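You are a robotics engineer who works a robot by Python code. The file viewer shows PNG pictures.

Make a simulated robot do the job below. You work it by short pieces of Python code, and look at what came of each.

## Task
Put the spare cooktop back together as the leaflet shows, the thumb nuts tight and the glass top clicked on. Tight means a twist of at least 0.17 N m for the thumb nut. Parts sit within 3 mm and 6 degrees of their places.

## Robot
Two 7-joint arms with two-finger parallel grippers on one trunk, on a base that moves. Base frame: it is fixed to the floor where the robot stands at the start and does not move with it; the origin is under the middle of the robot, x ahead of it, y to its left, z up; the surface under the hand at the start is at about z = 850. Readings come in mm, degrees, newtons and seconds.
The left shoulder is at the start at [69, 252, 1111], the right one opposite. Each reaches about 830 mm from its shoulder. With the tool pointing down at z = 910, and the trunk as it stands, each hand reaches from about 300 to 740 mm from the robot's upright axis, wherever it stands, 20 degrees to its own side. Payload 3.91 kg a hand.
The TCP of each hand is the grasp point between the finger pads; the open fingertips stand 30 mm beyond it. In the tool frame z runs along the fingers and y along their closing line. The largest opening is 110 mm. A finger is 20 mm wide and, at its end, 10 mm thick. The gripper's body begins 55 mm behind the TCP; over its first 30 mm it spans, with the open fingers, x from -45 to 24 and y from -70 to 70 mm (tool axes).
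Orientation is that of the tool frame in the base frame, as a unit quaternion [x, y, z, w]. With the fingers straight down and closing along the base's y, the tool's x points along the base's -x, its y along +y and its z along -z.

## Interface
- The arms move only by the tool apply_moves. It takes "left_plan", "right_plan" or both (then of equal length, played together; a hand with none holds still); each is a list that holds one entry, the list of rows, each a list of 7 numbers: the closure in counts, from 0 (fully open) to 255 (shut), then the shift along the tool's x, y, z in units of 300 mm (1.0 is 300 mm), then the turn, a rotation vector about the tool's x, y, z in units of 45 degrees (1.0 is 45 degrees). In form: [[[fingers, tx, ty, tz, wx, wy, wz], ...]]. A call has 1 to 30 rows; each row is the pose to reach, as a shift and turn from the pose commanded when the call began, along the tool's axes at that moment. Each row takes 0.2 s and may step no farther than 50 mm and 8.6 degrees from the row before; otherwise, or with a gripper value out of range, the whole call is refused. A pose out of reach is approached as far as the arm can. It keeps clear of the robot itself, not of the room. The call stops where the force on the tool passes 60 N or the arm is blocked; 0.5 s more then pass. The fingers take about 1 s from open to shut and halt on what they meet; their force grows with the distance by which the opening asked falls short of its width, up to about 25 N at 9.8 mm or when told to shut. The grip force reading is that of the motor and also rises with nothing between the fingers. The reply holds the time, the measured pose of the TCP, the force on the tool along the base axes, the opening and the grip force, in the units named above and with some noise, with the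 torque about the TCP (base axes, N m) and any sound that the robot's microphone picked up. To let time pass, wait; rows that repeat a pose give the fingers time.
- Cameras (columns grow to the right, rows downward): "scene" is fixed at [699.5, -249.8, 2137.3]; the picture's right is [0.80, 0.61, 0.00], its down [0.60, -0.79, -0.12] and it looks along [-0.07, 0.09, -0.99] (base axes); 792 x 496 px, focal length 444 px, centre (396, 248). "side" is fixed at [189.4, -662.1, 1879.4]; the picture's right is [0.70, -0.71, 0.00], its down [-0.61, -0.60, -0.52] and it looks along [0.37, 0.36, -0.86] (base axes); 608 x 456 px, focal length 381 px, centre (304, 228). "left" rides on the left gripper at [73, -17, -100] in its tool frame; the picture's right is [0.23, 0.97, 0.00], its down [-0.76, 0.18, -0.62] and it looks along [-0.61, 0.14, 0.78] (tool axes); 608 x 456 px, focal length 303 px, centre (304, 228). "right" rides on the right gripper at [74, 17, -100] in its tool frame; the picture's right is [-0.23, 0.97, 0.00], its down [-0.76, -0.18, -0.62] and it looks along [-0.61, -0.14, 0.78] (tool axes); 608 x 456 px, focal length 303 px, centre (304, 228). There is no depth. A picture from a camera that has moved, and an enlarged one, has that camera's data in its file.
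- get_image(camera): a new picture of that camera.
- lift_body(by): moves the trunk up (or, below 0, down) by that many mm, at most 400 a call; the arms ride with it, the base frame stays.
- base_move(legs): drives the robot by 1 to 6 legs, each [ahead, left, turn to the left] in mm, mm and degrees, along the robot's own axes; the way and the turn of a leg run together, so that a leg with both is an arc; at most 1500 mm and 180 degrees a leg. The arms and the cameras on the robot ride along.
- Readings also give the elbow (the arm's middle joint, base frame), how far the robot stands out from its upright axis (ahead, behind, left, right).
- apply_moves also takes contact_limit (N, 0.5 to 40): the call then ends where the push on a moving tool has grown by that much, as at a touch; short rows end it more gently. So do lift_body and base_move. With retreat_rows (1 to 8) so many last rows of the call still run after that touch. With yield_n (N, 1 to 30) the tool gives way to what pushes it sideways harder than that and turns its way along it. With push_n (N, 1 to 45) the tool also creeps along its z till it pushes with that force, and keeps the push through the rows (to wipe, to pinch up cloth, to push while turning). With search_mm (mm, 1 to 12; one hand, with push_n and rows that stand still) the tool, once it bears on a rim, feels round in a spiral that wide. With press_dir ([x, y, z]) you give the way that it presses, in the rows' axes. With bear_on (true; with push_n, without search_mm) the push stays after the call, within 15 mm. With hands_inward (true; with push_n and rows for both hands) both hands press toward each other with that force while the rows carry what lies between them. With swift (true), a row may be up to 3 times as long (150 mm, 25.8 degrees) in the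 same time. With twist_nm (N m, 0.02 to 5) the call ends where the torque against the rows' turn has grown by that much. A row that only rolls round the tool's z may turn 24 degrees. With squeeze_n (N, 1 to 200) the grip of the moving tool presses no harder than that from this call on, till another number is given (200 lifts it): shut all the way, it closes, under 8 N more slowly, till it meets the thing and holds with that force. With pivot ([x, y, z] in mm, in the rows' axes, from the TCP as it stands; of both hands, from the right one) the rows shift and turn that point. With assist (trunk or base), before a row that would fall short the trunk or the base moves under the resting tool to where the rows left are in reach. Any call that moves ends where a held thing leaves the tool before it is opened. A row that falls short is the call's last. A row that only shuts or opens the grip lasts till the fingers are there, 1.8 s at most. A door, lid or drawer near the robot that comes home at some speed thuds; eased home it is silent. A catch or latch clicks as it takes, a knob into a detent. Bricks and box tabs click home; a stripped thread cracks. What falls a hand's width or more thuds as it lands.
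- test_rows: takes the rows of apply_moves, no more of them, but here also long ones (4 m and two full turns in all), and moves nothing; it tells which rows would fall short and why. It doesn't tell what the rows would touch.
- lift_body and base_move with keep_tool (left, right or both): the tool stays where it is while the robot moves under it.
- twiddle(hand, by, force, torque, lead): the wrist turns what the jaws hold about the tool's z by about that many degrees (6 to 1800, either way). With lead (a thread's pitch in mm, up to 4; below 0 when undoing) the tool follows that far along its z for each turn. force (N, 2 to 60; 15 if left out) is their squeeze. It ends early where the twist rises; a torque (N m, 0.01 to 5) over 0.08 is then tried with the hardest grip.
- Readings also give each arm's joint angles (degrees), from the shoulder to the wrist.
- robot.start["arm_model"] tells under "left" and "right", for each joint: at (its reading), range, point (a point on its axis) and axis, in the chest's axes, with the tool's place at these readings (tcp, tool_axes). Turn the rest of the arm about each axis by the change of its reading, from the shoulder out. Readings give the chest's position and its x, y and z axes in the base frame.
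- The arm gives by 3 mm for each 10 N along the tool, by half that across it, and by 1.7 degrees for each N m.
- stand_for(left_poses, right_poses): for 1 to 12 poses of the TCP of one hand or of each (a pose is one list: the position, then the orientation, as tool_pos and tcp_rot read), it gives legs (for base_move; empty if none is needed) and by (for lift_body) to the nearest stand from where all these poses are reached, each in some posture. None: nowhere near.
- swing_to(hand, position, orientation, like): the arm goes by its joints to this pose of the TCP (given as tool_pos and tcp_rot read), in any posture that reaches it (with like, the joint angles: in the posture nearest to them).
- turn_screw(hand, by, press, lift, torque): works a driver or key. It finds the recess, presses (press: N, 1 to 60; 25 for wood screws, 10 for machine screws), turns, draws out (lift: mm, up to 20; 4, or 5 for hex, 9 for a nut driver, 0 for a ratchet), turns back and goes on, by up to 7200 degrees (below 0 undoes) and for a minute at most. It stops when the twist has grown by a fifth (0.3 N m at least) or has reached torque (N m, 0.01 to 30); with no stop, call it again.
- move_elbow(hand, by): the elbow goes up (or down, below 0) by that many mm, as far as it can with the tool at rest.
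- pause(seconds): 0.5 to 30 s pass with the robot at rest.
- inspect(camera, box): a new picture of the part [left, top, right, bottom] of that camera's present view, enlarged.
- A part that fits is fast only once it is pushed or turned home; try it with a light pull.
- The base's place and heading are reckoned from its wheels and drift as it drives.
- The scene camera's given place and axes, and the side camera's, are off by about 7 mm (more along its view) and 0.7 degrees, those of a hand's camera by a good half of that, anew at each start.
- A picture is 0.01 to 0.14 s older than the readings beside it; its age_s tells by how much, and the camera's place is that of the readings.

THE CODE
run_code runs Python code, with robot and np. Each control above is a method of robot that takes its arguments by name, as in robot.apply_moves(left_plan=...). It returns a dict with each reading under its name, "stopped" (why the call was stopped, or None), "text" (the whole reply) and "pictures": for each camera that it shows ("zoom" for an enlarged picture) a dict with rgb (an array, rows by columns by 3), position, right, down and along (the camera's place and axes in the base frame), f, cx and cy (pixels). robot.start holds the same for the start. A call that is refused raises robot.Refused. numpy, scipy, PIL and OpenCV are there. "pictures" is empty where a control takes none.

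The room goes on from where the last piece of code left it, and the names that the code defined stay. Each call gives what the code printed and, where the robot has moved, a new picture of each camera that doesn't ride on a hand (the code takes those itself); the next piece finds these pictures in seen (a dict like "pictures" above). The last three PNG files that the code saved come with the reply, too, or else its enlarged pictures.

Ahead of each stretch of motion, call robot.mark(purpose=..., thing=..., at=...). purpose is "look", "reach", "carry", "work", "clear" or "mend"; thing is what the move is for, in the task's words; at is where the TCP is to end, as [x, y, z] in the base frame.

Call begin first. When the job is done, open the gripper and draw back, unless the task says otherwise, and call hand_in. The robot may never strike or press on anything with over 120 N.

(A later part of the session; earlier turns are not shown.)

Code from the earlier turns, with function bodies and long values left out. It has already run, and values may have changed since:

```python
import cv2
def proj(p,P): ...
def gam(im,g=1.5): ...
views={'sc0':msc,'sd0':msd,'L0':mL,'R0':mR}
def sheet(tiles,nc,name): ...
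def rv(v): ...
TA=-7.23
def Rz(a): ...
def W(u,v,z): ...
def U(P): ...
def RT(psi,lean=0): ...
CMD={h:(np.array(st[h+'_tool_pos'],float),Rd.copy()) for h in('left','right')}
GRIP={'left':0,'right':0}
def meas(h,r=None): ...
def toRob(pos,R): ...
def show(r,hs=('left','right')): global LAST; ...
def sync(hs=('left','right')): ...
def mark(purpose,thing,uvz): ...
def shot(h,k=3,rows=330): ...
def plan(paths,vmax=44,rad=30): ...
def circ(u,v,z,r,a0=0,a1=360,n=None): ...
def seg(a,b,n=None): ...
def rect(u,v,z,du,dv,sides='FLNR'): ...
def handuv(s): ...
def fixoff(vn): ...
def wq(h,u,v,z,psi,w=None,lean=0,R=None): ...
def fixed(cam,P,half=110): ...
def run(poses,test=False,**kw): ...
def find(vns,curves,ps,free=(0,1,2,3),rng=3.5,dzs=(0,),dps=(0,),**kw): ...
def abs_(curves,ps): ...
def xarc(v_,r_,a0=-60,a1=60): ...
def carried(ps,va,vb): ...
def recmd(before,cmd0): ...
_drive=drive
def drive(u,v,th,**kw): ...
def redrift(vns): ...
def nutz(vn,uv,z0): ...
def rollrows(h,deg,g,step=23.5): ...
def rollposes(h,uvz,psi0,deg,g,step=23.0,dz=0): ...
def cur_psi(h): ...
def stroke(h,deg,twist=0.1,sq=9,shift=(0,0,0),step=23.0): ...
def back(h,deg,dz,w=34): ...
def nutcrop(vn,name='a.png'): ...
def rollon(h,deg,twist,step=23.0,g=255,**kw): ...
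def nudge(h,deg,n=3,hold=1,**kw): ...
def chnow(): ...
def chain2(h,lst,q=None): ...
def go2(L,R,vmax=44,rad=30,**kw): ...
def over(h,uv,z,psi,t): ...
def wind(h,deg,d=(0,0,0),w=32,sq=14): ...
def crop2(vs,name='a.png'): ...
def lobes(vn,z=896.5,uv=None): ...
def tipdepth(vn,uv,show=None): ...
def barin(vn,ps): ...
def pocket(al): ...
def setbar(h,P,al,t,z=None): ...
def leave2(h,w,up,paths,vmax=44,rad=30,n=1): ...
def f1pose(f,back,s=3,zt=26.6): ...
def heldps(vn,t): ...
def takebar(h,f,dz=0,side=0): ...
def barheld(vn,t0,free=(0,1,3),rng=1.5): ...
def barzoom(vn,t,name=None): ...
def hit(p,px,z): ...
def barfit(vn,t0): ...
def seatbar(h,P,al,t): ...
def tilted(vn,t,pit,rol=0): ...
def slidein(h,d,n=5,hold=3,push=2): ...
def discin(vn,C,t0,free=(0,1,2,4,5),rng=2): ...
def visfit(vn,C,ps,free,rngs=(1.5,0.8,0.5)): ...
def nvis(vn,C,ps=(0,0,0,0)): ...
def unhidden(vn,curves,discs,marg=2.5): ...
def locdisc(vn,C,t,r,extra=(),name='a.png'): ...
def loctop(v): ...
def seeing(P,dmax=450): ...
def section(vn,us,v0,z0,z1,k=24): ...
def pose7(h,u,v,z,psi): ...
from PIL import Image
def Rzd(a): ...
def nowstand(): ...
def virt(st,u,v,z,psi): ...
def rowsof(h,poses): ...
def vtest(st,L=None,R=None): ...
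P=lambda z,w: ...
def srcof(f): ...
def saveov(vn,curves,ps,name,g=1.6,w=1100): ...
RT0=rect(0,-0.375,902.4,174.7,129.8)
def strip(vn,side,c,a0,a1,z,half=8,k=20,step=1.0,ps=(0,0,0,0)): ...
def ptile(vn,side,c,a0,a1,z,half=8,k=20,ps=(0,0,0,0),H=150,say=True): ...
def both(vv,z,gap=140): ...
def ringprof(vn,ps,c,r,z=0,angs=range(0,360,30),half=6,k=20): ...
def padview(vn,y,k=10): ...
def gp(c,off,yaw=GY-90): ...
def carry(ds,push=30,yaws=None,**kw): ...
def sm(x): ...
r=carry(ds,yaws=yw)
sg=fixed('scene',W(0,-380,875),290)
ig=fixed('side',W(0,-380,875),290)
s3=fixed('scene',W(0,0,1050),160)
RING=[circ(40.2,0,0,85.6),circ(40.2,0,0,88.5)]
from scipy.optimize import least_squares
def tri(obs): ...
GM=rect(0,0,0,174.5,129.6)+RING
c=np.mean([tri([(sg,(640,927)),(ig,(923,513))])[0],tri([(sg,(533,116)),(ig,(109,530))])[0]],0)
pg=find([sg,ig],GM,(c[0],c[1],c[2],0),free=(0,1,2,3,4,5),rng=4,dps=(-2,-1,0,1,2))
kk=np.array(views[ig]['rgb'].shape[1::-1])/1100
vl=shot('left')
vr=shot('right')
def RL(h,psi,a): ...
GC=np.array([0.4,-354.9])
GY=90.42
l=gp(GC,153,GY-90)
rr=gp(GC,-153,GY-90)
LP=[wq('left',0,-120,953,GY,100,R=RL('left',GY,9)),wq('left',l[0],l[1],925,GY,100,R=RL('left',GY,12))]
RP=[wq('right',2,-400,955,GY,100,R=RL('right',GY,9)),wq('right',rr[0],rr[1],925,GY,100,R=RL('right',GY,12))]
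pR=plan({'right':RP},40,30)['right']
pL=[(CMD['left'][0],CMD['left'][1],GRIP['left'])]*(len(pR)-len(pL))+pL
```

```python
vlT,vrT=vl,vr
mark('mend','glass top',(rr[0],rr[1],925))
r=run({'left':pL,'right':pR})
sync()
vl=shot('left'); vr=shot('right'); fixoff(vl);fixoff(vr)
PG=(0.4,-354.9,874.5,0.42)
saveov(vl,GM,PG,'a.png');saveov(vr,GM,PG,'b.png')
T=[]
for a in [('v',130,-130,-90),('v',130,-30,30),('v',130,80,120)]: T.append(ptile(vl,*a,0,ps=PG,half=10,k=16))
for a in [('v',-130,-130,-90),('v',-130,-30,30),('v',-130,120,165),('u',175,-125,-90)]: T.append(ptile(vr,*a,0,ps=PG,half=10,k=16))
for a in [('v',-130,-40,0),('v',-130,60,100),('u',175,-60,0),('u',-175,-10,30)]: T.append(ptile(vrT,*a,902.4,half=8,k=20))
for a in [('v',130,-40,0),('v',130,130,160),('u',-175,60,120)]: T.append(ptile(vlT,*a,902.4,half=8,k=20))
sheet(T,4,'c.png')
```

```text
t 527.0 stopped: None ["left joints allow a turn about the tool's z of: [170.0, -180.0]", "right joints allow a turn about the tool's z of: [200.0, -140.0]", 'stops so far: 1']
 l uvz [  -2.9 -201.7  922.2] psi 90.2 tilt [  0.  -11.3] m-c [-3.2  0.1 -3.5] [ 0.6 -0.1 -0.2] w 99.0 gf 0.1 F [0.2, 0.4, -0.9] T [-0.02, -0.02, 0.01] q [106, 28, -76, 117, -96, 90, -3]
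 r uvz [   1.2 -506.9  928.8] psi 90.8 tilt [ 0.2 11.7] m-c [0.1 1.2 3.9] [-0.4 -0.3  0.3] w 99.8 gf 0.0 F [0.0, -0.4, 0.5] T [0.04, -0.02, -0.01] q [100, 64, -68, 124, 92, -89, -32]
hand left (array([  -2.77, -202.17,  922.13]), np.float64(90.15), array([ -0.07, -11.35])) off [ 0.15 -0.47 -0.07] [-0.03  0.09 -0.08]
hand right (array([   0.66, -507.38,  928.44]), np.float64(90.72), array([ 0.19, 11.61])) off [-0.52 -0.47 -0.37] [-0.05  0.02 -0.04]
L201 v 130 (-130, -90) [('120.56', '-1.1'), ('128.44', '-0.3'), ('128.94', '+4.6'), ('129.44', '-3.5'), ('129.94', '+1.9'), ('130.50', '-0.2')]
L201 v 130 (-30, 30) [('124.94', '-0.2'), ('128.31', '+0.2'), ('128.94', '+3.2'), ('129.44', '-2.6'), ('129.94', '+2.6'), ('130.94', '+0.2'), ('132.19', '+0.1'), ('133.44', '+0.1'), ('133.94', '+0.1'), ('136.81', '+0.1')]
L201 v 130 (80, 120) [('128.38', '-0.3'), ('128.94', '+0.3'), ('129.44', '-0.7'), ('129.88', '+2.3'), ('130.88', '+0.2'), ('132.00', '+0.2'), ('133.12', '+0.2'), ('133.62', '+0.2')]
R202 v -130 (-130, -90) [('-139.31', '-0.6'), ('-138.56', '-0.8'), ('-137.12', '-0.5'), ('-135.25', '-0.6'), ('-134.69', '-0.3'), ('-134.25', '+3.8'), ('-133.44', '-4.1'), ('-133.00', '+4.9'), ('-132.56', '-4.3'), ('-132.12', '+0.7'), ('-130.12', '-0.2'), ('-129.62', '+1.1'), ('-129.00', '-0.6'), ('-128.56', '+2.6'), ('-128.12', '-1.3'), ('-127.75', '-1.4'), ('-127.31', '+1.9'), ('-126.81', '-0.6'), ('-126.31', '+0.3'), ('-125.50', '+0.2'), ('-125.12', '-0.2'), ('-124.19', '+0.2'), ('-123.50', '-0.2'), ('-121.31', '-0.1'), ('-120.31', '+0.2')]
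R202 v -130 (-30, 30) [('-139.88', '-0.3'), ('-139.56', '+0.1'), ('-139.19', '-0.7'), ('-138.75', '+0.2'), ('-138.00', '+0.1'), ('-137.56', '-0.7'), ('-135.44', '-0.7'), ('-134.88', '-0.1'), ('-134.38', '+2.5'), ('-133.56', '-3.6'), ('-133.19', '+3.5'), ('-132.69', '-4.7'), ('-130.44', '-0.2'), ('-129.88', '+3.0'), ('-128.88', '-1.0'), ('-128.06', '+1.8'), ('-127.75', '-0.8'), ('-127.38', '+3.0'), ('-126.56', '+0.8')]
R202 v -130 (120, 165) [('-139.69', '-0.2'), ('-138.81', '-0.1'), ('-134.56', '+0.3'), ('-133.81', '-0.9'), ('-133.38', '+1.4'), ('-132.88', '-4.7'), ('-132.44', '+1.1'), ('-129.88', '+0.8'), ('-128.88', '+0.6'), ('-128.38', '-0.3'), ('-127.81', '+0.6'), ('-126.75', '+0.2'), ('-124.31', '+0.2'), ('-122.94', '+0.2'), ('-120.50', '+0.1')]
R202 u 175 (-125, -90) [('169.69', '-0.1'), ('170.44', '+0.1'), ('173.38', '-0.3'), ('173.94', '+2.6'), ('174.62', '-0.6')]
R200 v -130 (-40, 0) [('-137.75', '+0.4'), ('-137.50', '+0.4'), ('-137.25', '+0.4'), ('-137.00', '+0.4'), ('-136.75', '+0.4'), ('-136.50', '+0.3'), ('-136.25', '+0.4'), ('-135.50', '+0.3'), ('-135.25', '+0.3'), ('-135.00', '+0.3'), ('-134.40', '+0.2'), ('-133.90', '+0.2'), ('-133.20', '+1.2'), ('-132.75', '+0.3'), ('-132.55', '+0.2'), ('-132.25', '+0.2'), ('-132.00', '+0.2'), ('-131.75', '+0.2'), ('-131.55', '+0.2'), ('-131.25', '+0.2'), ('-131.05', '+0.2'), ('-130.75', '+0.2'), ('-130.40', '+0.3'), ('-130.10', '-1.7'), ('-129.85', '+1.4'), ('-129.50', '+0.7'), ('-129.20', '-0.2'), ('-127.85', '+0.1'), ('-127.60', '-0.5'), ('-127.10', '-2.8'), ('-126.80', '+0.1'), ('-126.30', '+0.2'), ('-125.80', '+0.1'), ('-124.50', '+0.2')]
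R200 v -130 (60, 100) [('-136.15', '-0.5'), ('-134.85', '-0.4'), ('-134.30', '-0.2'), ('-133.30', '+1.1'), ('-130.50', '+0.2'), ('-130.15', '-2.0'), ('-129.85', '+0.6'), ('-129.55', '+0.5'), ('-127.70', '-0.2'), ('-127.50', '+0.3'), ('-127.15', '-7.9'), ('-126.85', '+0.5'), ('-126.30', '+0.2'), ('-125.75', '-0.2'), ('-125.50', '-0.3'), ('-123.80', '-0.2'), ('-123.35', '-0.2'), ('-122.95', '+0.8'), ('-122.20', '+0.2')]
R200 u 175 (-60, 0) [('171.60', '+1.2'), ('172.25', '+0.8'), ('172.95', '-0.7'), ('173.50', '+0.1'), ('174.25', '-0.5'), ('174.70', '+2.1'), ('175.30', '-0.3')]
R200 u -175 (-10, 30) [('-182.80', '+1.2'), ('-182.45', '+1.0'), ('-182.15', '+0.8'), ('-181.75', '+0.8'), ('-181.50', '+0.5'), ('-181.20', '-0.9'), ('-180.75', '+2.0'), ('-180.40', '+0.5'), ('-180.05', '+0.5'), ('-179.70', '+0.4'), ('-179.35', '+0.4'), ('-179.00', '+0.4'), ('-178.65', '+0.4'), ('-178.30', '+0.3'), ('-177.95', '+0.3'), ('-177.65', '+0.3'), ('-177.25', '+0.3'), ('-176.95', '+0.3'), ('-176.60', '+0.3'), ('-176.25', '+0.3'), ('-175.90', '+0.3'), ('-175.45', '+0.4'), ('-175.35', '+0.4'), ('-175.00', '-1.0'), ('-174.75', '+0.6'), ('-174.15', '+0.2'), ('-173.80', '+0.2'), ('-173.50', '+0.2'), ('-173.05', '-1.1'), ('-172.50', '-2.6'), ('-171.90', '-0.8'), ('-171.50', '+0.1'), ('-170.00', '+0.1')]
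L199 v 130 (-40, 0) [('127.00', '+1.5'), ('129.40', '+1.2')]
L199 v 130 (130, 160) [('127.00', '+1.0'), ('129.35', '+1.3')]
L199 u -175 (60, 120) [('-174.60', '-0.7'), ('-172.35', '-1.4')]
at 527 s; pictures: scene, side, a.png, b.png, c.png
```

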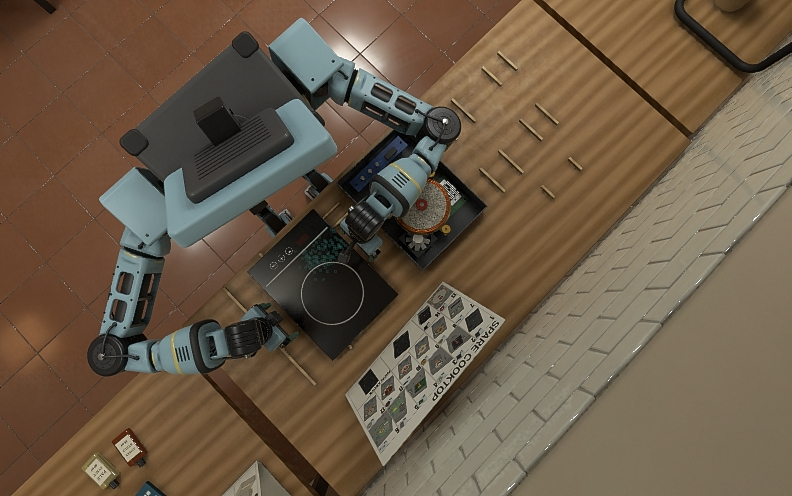

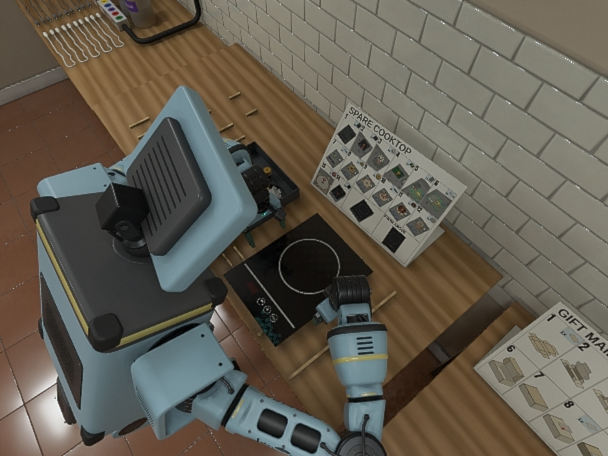

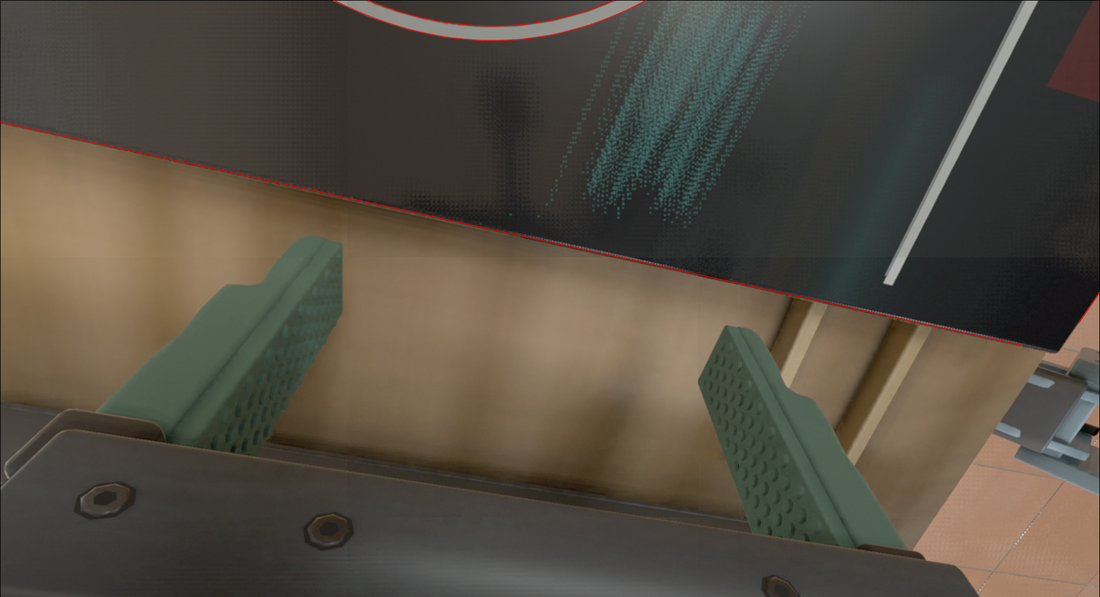

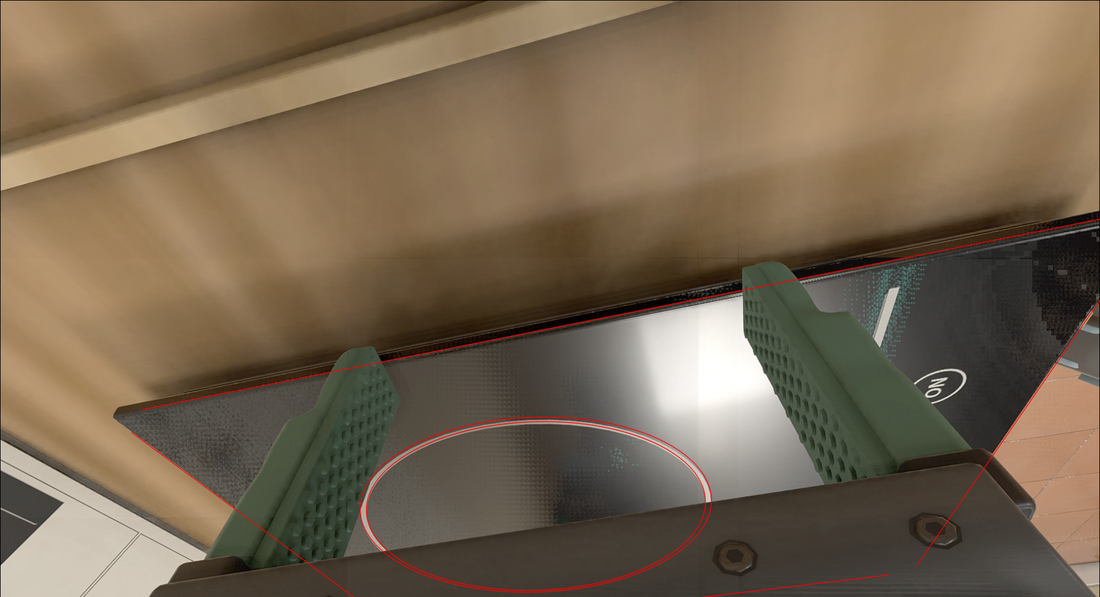

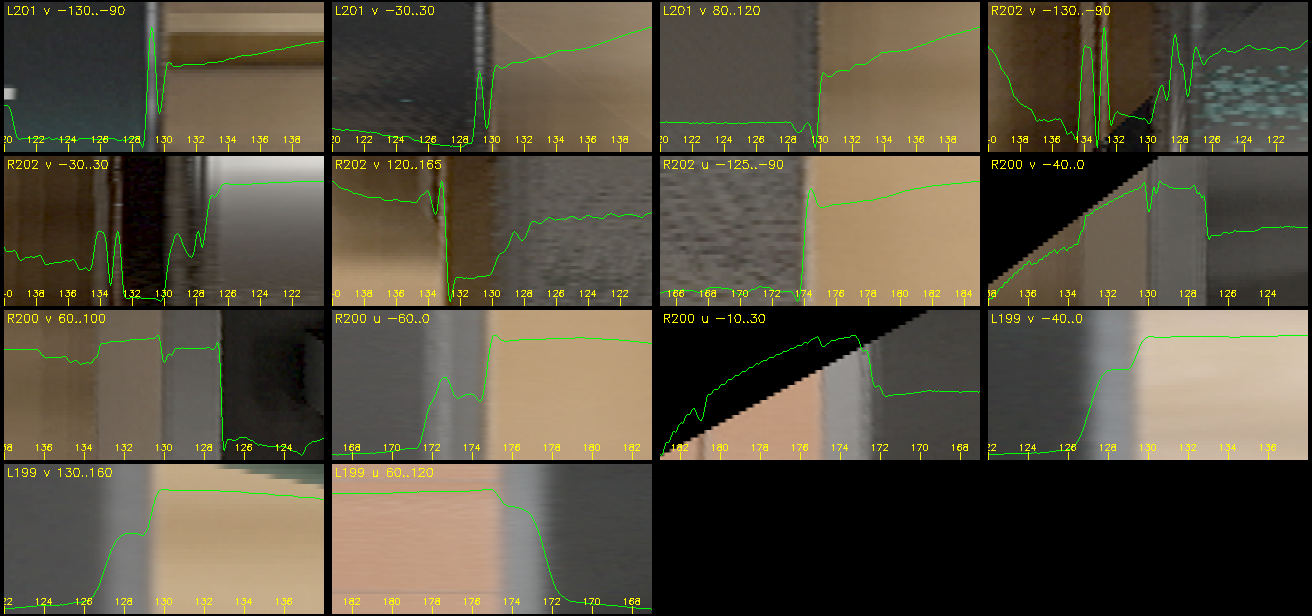

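```python
GC=np.array([0.3,-354.55]);GY=90.42
l=gp(GC,150,GY-90);rr=gp(GC,-150,GY-90)
LP=[wq('left',l[0],l[1]+1,905,GY,100,R=RL('left',GY,12)),wq('left',l[0],l[1],892,GY,100,R=RL('left',GY,12))]
RP=[wq('right',rr[0],rr[1]-1,905,GY,100,R=RL('right',GY,12)),wq('right',rr[0],rr[1],892,GY,100,R=RL('right',GY,12))]
mark('mend','glass top',(rr[0],rr[1]+5,892))
r=run(plan({'left':LP,'right':RP},12,6))
vl=shot('left'); vr=shot('right'); print(handuv(vl),handuv(vr))
PG=(0.3,-354.55,874.5,0.42)
saveov(vl,GM,PG,'a.png');saveov(vr,GM,PG,'b.png')
T=[]
for a in [('v',130,-110,-80),('v',130,-30,30),('v',130,80,110)]: T.append(ptile(vl,*a,0,ps=PG,half=10,k=16))
for a in [('v',-130,-110,-80),('v',-130,-30,30),('v',-130,120,160),('u',175,-125,-100)]: T.append(ptile(vr,*a,0,ps=PG,half=10,k=16))
sheet(T,4,'c.png')
print(U(views[vr]['position']),U(views['R202']['position']),U(views['R189']['position']))
```

```text
t 528.3 stopped: None ["left joints allow a turn about the tool's z of: [170.0, -180.0]", "right joints allow a turn about the tool's z of: [200.0, -140.0]", 'stops so far: 1']
 l uvz [  -0.5 -204.3  892.9] psi 90.8 tilt [ -0.2 -12. ] m-c [ 0.4 -0.3  0.8] [-0.   0.4  0.3] w 99.0 gf 0.1 F [-0.1, 0.1, 0.1] T [0.02, -0.01, -0.01] q [102, 28, -78, 116, -100, 88, -4]
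 r uvz [   2.1 -504.4  894.3] psi 90.2 tilt [ 0.2 11.9] m-c [ 0.2 -0.4  1.9] [-0.1 -0.2 -0.3] w 99.8 gf 0.1 F [0.5, 0.8, 0.8] T [0.01, 0.0, 0.02] q [96, 64, -70, 124, 88, -85, -33]
(array([   0.22, -204.37,  892.19]), np.float64(90.66), array([ -0.1 , -11.98])) (array([   2.2 , -504.42,  894.41]), np.float64(90.22), array([ 0.06, 11.88]))
L203 v 130 (-110, -80) [('120.62', '-1.5'), ('128.50', '-0.4'), ('129.00', '+5.6'), ('129.50', '-4.5'), ('129.94', '+2.3'), ('130.44', '-0.2'), ('133.31', '+0.1'), ('135.62', '+0.1')]
L203 v 130 (-30, 30) [('122.75', '-0.1'), ('123.50', '-0.2'), ('124.25', '-0.2'), ('124.81', '-0.2'), ('125.31', '-0.2'), ('126.19', '-0.2'), ('128.44', '+0.4'), ('129.00', '+3.7'), ('129.44', '-3.4'), ('129.88', '+3.8'), ('130.31', '-0.3'), ('130.81', '+0.3'), ('131.94', '+0.2'), ('133.00', '+0.2'), ('133.38', '+0.1'), ('135.19', '+0.1'), ('135.56', '+0.1'), ('136.19', '+0.1'), ('136.81', '+0.1')]
L203 v 130 (80, 110) [('128.44', '-0.3'), ('129.00', '+0.3'), ('129.50', '-0.8'), ('129.94', '+2.7'), ('130.75', '+0.2'), ('131.75', '+0.2'), ('132.62', '+0.2'), ('133.06', '+0.2')]
R204 v -130 (-110, -80) [('-139.81', '-0.3'), ('-137.94', '-0.4'), ('-137.44', '-0.3'), ('-137.06', '+3.4'), ('-136.69', '-1.0'), ('-135.44', '-2.9'), ('-135.06', '+0.8'), ('-134.69', '-0.6'), ('-134.38', '-0.5'), ('-133.94', '+3.6'), ('-133.44', '-4.3'), ('-130.50', '+0.5'), ('-130.12', '-0.2'), ('-129.69', '+2.6'), ('-128.81', '-0.2'), ('-128.31', '+1.8'), ('-127.94', '-1.1'), ('-127.62', '+0.7'), ('-127.31', '-1.3'), ('-126.94', '+1.2'), ('-126.31', '-0.7'), ('-125.81', '+1.0'), ('-124.88', '-0.3'), ('-124.44', '+0.4'), ('-123.88', '-0.2'), ('-123.56', '+0.1'), ('-123.25', '-0.3'), ('-122.88', '+0.1'), ('-122.31', '-0.2'), ('-121.88', '+0.2'), ('-121.38', '-0.1'), ('-120.88', '-0.3'),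 ('-120.50', '+0.4')]
R204 v -130 (-30, 30) [('-138.06', '-0.5'), ('-137.56', '-0.2'), ('-137.12', '+2.6'), ('-136.69', '-0.8'), ('-135.94', '+0.3'), ('-135.50', '-2.3'), ('-135.06', '+0.4'), ('-134.31', '-0.5'), ('-133.94', '+3.4'), ('-133.44', '-3.2'), ('-132.94', '+0.4'), ('-130.06', '-0.5'), ('-129.56', '+2.3'), ('-128.56', '-0.5'), ('-128.06', '-1.5'), ('-127.62', '+2.2'), ('-127.31', '-1.0'), ('-126.88', '+3.9'), ('-125.88', '+0.7')]
R204 v -130 (120, 160) [('-135.44', '-0.5'), ('-134.56', '-0.1'), ('-134.12', '+0.7'), ('-133.44', '-3.3'), ('-132.94', '+0.7'), ('-129.44', '+1.0'), ('-128.19', '+0.5'), ('-127.62', '-0.4'), ('-127.00', '+1.0'), ('-126.38', '-0.1'), ('-125.88', '+0.2'), ('-125.25', '-0.4'), ('-124.88', '+0.3'), ('-124.38', '-0.2'), ('-123.62', '+0.3'), ('-123.12', '-0.3'), ('-122.69', '+0.2'), ('-122.19', '-0.4'), ('-121.56', '+0.2'), ('-120.44', '+0.3')]
R204 u 175 (-125, -100) [('166.81', '+0.2'), ('167.75', '+0.2'), ('169.75', '+0.1'), ('170.75', '+0.1'), ('172.31', '+0.1'), ('173.06', '-0.1'), ('173.62', '+0.1'), ('175.44', '+0.2'), ('176.38', '-0.2'), ('177.00', '+2.1'), ('177.75', '-0.4')]
[ -14.59611394 -601.20857071  977.57054824] [ -15.63964646 -603.89613359 1012.01189805] [ -13.1625092  -719.05881218  998.06807944]
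at 528 s; pictures: scene, side, a.png, b.png, c.png
```

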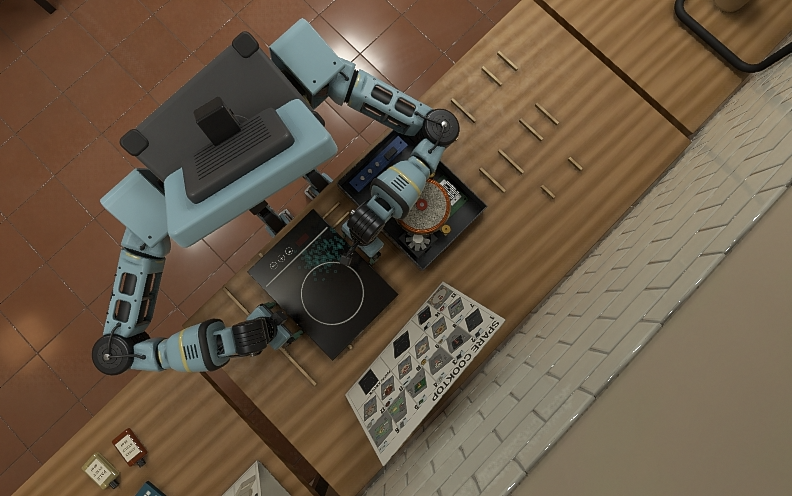

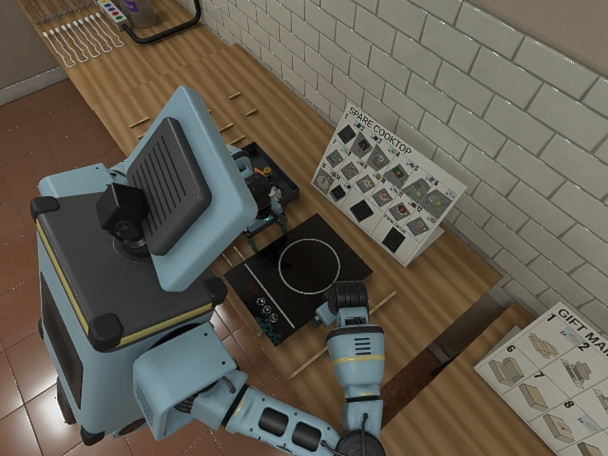

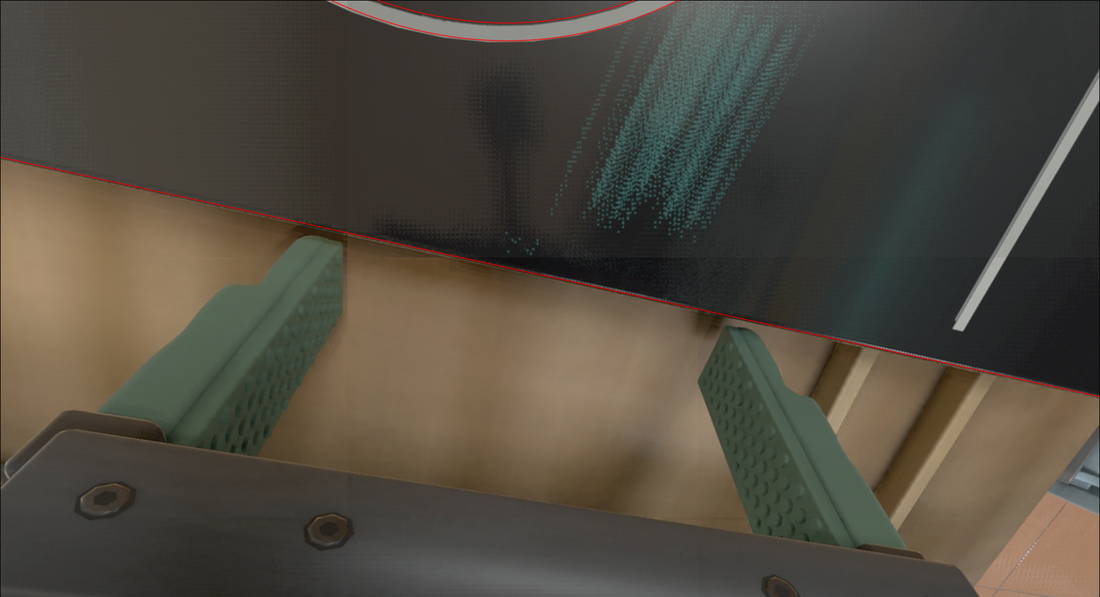

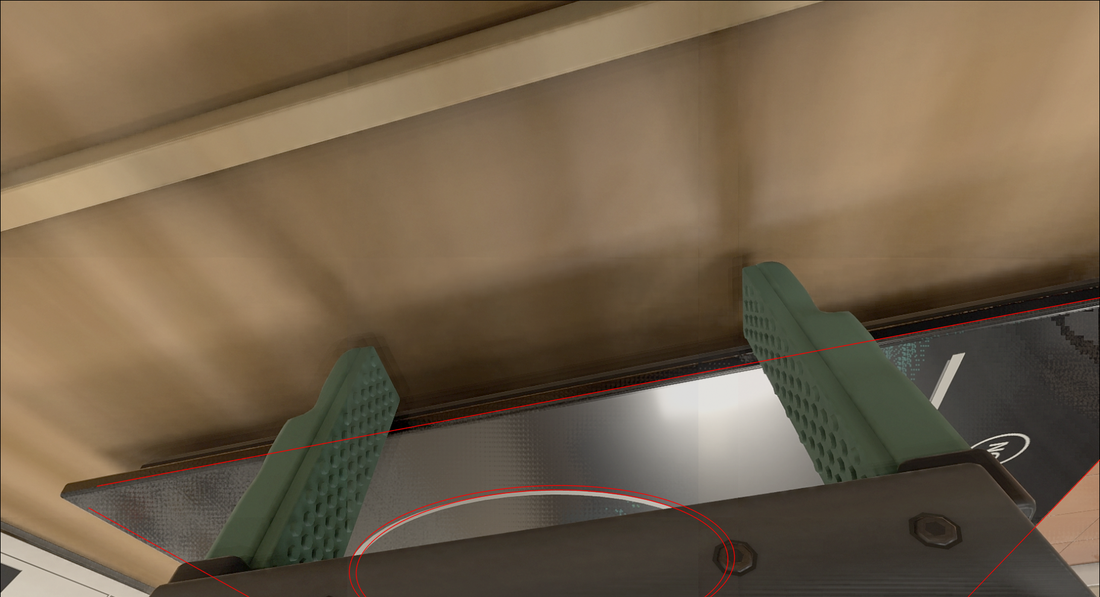

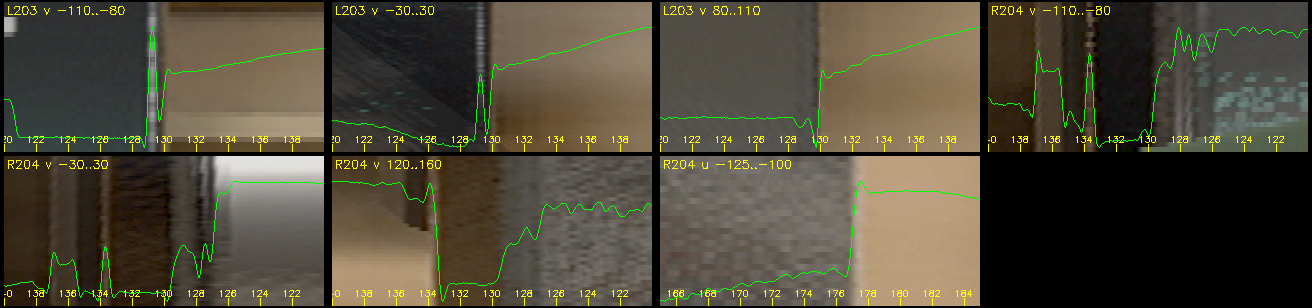

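```python
def carry(ds,push=35,yaws=None,extra=None,**kw):
    rows={}
    for h in('left','right'):
        R=CMD[h][1]; out=[]
        for i,d in enumerate(ds):
            d=np.array(d,float)+(np.array(extra[h][i],float) if extra and h in extra else 0)
            dr=toRob(W(*d),np.eye(3))[0]-toRob(W(0,0,0),np.eye(3))[0]
            w=R.T@np.array([0,0,0 if yaws is None else yaws[i]])
            out.append([float(GRIP[h]),*map(float,R.T@dr/300),*map(float,w/45)])
        rows[h+'_plan']=[out]
    if kw.pop('test',False): return robot.test_rows(**rows)['text']
    if push: kw.update(push_n=push,hands_inward=True)
    mid=(meas('left')[0]+meas('right')[0])/2-np.array([0,0,20]); piv=CMD['right'][1].T@(mid-meas('right')[0])
    r=robot.apply_moves(**rows,pivot=[float(x) for x in piv],**kw)
    for h in('left','right'): CMD[h]=(meas(h,r)[0],(Rzd(yaws[-1]) if yaws is not None else np.eye(3))@CMD[h][1])
    show(r,['left','right']); print('mean',r.get('left_mean force'),r.get('right_mean force'))
    return r
r=carry([(0,0,0)]*8,extra={'right':[(0,0,-1.5)]*8})
vl1=shot('left'); vr1=shot('right')
ok=min(abs(r['left_ft_force'][1]),abs(r['right_ft_force'][1]))>28 and not r['stopped']
if ok:
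    mark('carry','glass top',(0,-145,926))
    r=carry([(0,0,z) for z in(2,6,11,16,20,22,22,22)])
vl=shot('left'); vr=shot('right')
def slip(a,b,box):
    A=cv2.cvtColor(views[a]['rgb'],cv2.COLOR_RGB2GRAY).astype(np.float32);B=cv2.cvtColor(views[b]['rgb'],cv2.COLOR_RGB2GRAY).astype(np.float32)
    k=A.shape[1]/1100;x0,y0,x1,y1=[int(x*k) for x in box]
    m=cv2.matchTemplate(B[max(0,y0-30):y1+30,x0-30:x1+30],A[y0:y1,x0:x1],cv2.TM_CCOEFF_NORMED);j=np.unravel_index(m.argmax(),m.shape)
    return (j[1]-30,j[0]-(y0-max(0,y0-30)),round(float(m.max()),2))
print('slip px (3x)',slip(vl1,vl,(900,220,1050,350)),slip(vr1,vr,(890,320,1000,420)),slip(vr1,vr,(420,465,640,500)))
sheet([cv2.resize(views[x]['rgb'],(700,380),interpolation=cv2.INTER_AREA) for x in(vl1,vr1,vl,vr)],2,'a.png')
```

```text
t 530.1 stopped: None ["left joints allow a turn about the tool's z of: [170.0, -180.0]", "right joints allow a turn about the tool's z of: [200.0, -140.0]", 'stops so far: 1']
 l uvz [  -0.5 -209.4  893.1] psi 90.6 tilt [-0.1 -9.6] m-c [0. 0. 0.] [2.3 0.  0.1] w 99.0 gf 0.0 F [1.1, 35.7, 3.8] T [0.73, -0.13, -0.32] q [103, 26, -79, 115, -100, 90, -3]
 r uvz [   1.8 -497.3  892.4] psi 90.5 tilt [-0.   9.6] m-c [0. 0. 0.] [-2.4  0.3  0. ] w 99.1 gf 0.1 F [-6.8, -33.2, 1.1] T [-0.76, 0.09, 0.48] q [97, 62, -70, 124, 86, -87, -31]
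mean [1.81, 29.59, 3.12] [-4.85, -26.54, 0.8]
t 531.9 stopped: None ["left joints allow a turn about the tool's z of: [170.0, -180.0]", "right joints allow a turn about the tool's z of: [200.0, -140.0]", 'stops so far: 1']
 l uvz [   1.8 -210.8  911.3] psi 90.4 tilt [-0.4 -9.3] m-c [0. 0. 0.] [ 2.7  0.2 -0.1] w 99.0 gf 0.0 F [5.3, 35.0, -5.4] T [0.85, -0.13, -0.35] q [105, 25, -78, 114, -98, 92, -2]
 r uvz [   3.6 -498.2  911.7] psi 90.3 tilt [-0.1  9.4] m-c [0. 0. 0.] [-2.6  0.4 -0.1] w 99.1 gf 0.0 F [-4.9, -34.5, -4.1] T [-0.88, 0.14, 0.45] q [99, 62, -69, 124, 89, -90, -30]
mean [5.37, 35.04, -4.68] [-5.08, -35.07, -4.44]
slip px (3x) (np.int64(1), np.int64(1), 0.99) (np.int64(0), np.int64(0), 0.96) (np.int64(1), np.int64(0), 0.99)
at 532 s; pictures: scene, side, a.png
```

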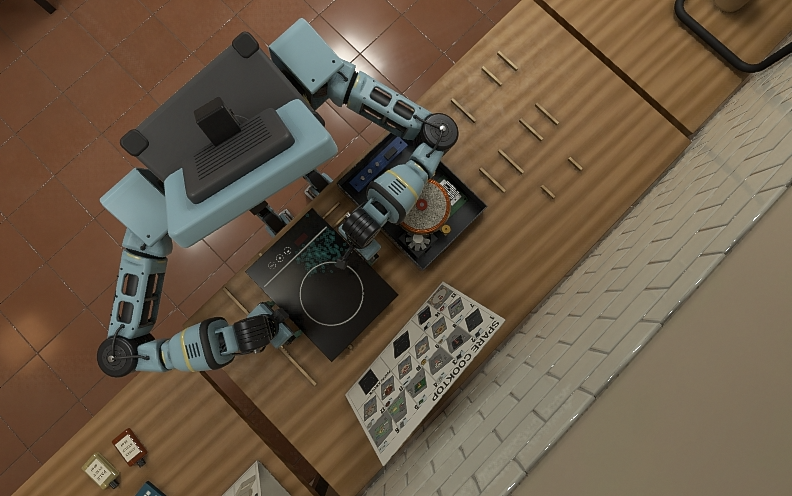

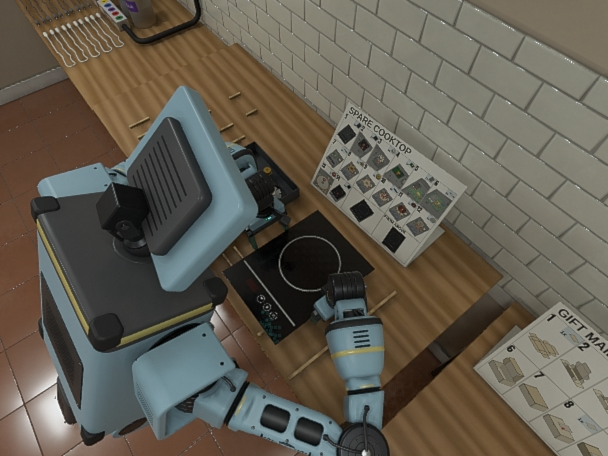

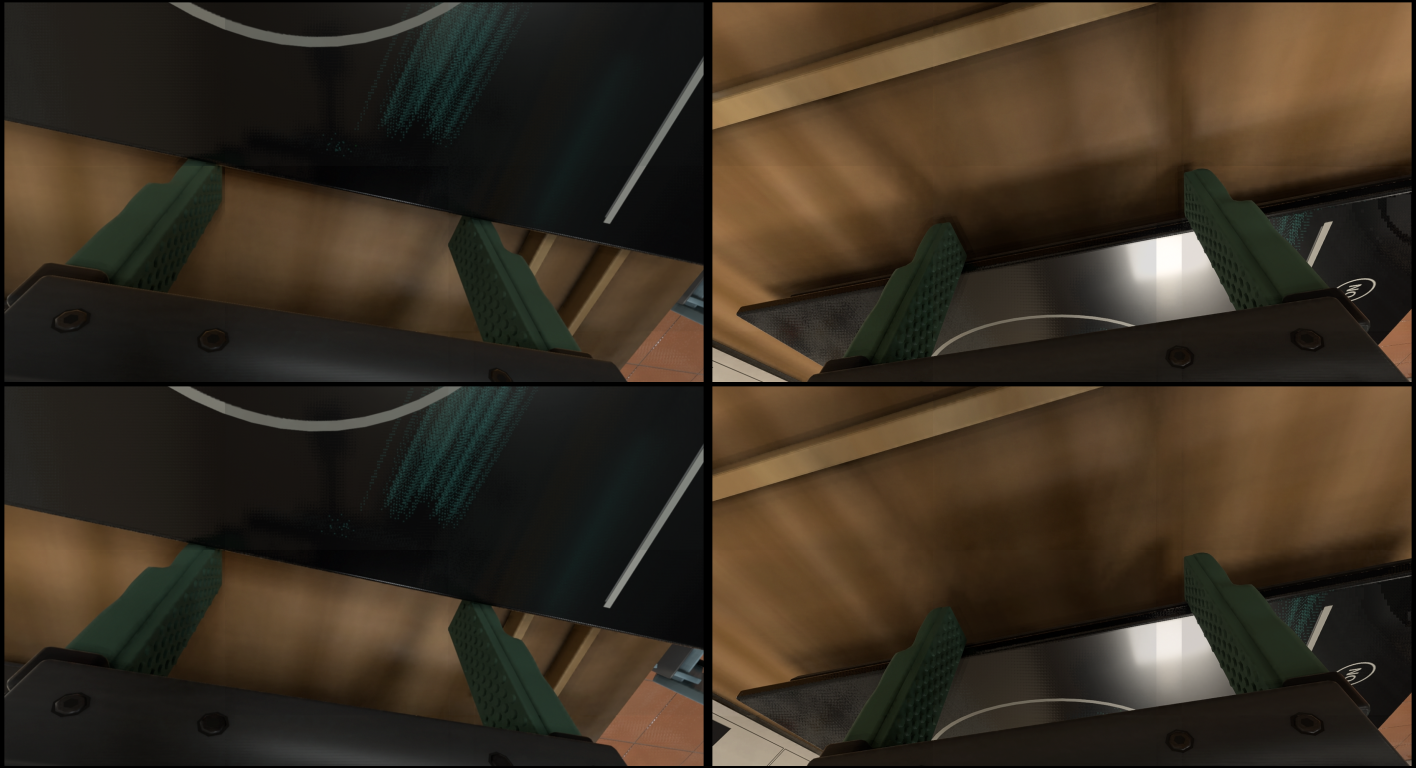

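```python
r=carry([(0,0,z) for z in(2,6,11,16,21,26,30,34,36)])
vl=shot('left'); vr=shot('right')
print('slip px (3x)',slip(vl1,vl,(900,220,1050,350)),slip(vr1,vr,(890,320,1000,420)),slip(vr1,vr,(420,465,640,500)))
print(handuv(vl),handuv(vr),nowstand())
sheet([cv2.resize(views[x]['rgb'],(700,380),interpolation=cv2.INTER_AREA) for x in(vl,vr)],2,'a.png')
print(srcof(_drive)); print(srcof(recmd))
```

```text
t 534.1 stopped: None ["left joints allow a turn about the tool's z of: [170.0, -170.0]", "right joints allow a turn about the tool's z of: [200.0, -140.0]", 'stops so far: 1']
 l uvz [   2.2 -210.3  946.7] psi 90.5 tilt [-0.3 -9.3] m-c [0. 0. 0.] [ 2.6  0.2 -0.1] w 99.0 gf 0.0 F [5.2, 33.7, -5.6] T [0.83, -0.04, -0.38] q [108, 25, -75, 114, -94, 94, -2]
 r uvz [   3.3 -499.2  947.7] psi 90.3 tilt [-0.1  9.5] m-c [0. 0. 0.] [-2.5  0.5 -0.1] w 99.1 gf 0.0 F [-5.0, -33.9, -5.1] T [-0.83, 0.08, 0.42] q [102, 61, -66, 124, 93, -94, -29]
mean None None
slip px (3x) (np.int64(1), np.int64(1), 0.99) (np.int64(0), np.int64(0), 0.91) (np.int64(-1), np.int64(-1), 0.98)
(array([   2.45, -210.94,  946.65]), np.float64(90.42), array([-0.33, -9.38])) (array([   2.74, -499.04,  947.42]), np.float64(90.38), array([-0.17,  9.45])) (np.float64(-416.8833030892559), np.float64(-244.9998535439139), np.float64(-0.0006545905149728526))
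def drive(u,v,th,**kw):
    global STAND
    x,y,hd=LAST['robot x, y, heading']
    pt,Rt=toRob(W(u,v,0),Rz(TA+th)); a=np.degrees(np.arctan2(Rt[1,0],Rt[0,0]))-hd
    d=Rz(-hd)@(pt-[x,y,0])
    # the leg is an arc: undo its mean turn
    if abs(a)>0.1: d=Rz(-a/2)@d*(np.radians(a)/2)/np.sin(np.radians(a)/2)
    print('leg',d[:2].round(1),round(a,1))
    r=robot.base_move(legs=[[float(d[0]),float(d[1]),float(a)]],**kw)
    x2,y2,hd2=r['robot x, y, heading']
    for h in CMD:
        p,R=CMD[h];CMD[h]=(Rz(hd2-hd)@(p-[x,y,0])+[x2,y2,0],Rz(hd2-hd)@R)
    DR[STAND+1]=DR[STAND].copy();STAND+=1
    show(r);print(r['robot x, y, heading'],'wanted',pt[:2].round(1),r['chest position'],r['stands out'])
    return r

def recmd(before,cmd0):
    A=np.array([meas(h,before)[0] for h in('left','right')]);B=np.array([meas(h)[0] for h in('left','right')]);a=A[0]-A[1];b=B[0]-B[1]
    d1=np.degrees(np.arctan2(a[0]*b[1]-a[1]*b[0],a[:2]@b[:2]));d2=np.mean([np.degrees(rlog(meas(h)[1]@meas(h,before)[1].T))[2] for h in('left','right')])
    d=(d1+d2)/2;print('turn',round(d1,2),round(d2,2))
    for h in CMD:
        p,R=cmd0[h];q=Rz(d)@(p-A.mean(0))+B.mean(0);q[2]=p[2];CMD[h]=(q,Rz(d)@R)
at 534 s; pictures: scene, side, a.png
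```

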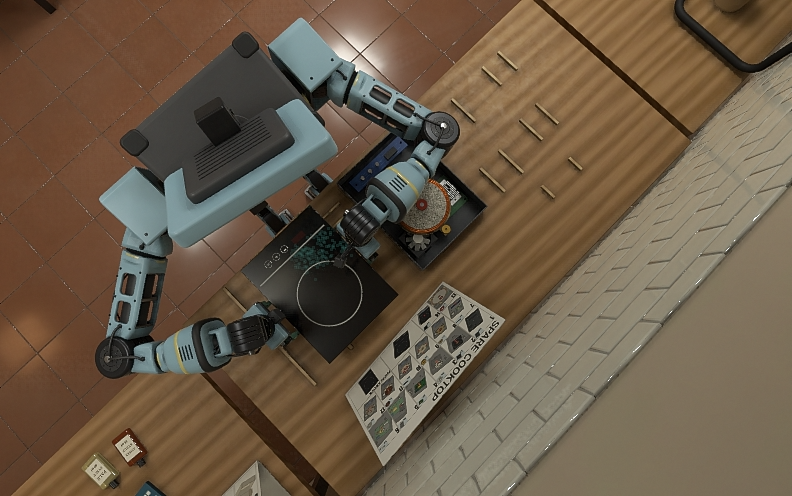

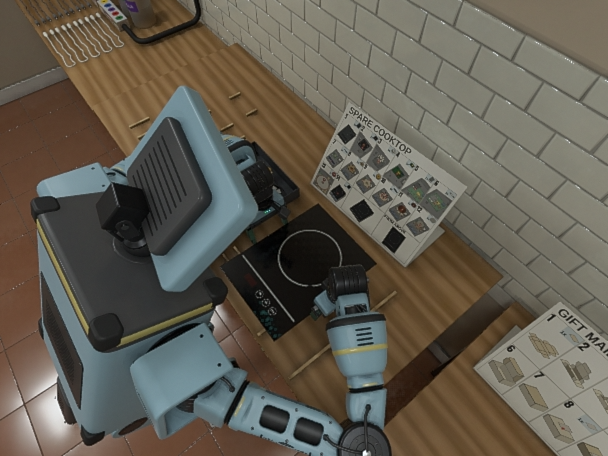

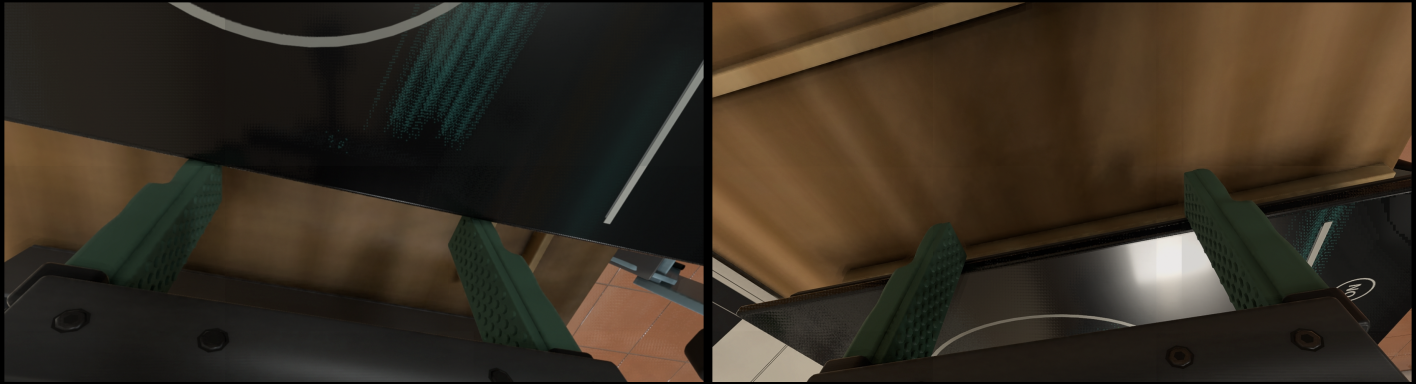

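```python
mark('carry','glass top',(0,-144,947))
r=drive(-419.0,112.0,-0.27)
print([l for l in r['text'].split('\n') if 'heard' in l or 'leant' in l])
for h in CMD: CMD[h]=(meas(h)[0],CMD[h][1])
vl=shot('left'); vr=shot('right')
print('slip px (3x)',slip(vl1,vl,(900,220,1050,350)),slip(vr1,vr,(890,320,1000,420)),slip(vr1,vr,(420,465,640,500)))
print(handuv(vl),handuv(vr),nowstand())
RT1=rect(-0.1,-0.05,902.4,175,130)
saveov(vl,RT1,(0,0,0,0),'a.png');saveov(vr,RT1,(0,0,0,0),'b.png',g=2.0)
```

```text
leg [ -3.5 356.5] -0.3
t 537.9 stopped: None ['stops so far: 1']
 l uvz [ -2.1 149.  946.7] psi 89.9 tilt [-0.4 -9.3] m-c [-1.  -1.6  0. ] [ 2.6  0.1 -0.2] w 99.0 gf 0.0 F [4.8, 34.2, -4.8] T [0.86, -0.13, -0.42] q [108, 25, -75, 114, -94, 94, -2]
 r uvz [  -3.  -139.9  947.2] psi 89.9 tilt [-0.2  9.5] m-c [-1.  -1.5 -0.5] [-2.4  0.6 -0.2] w 99.1 gf 0.0 F [-5.1, -34.7, -4.4] T [-0.82, 0.09, 0.35] q [102, 61, -66, 124, 93, -94, -29]
[151.5, 195.4, -8.7] wanted [151.6 188. ] [199.1, 183.6, 1123.4] [486.0, 298.0, 430.0, 604.0]
turn -0.4 -0.52
[]
slip px (3x) (np.int64(1), np.int64(1), 0.99) (np.int64(0), np.int64(0), 0.88) (np.int64(0), np.int64(0), 0.94)
(array([ -1.32, 147.86, 946.97]), np.float64(89.87), array([-0.36, -9.25])) (array([  -3.69, -139.69,  947.33]), np.float64(89.86), array([-0.22,  9.51])) (np.float64(-420.64513356369275), np.float64(118.86777160496027), np.float64(-0.40065459051497143))
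at 538 s; pictures: scene, side, a.png, b.png
```

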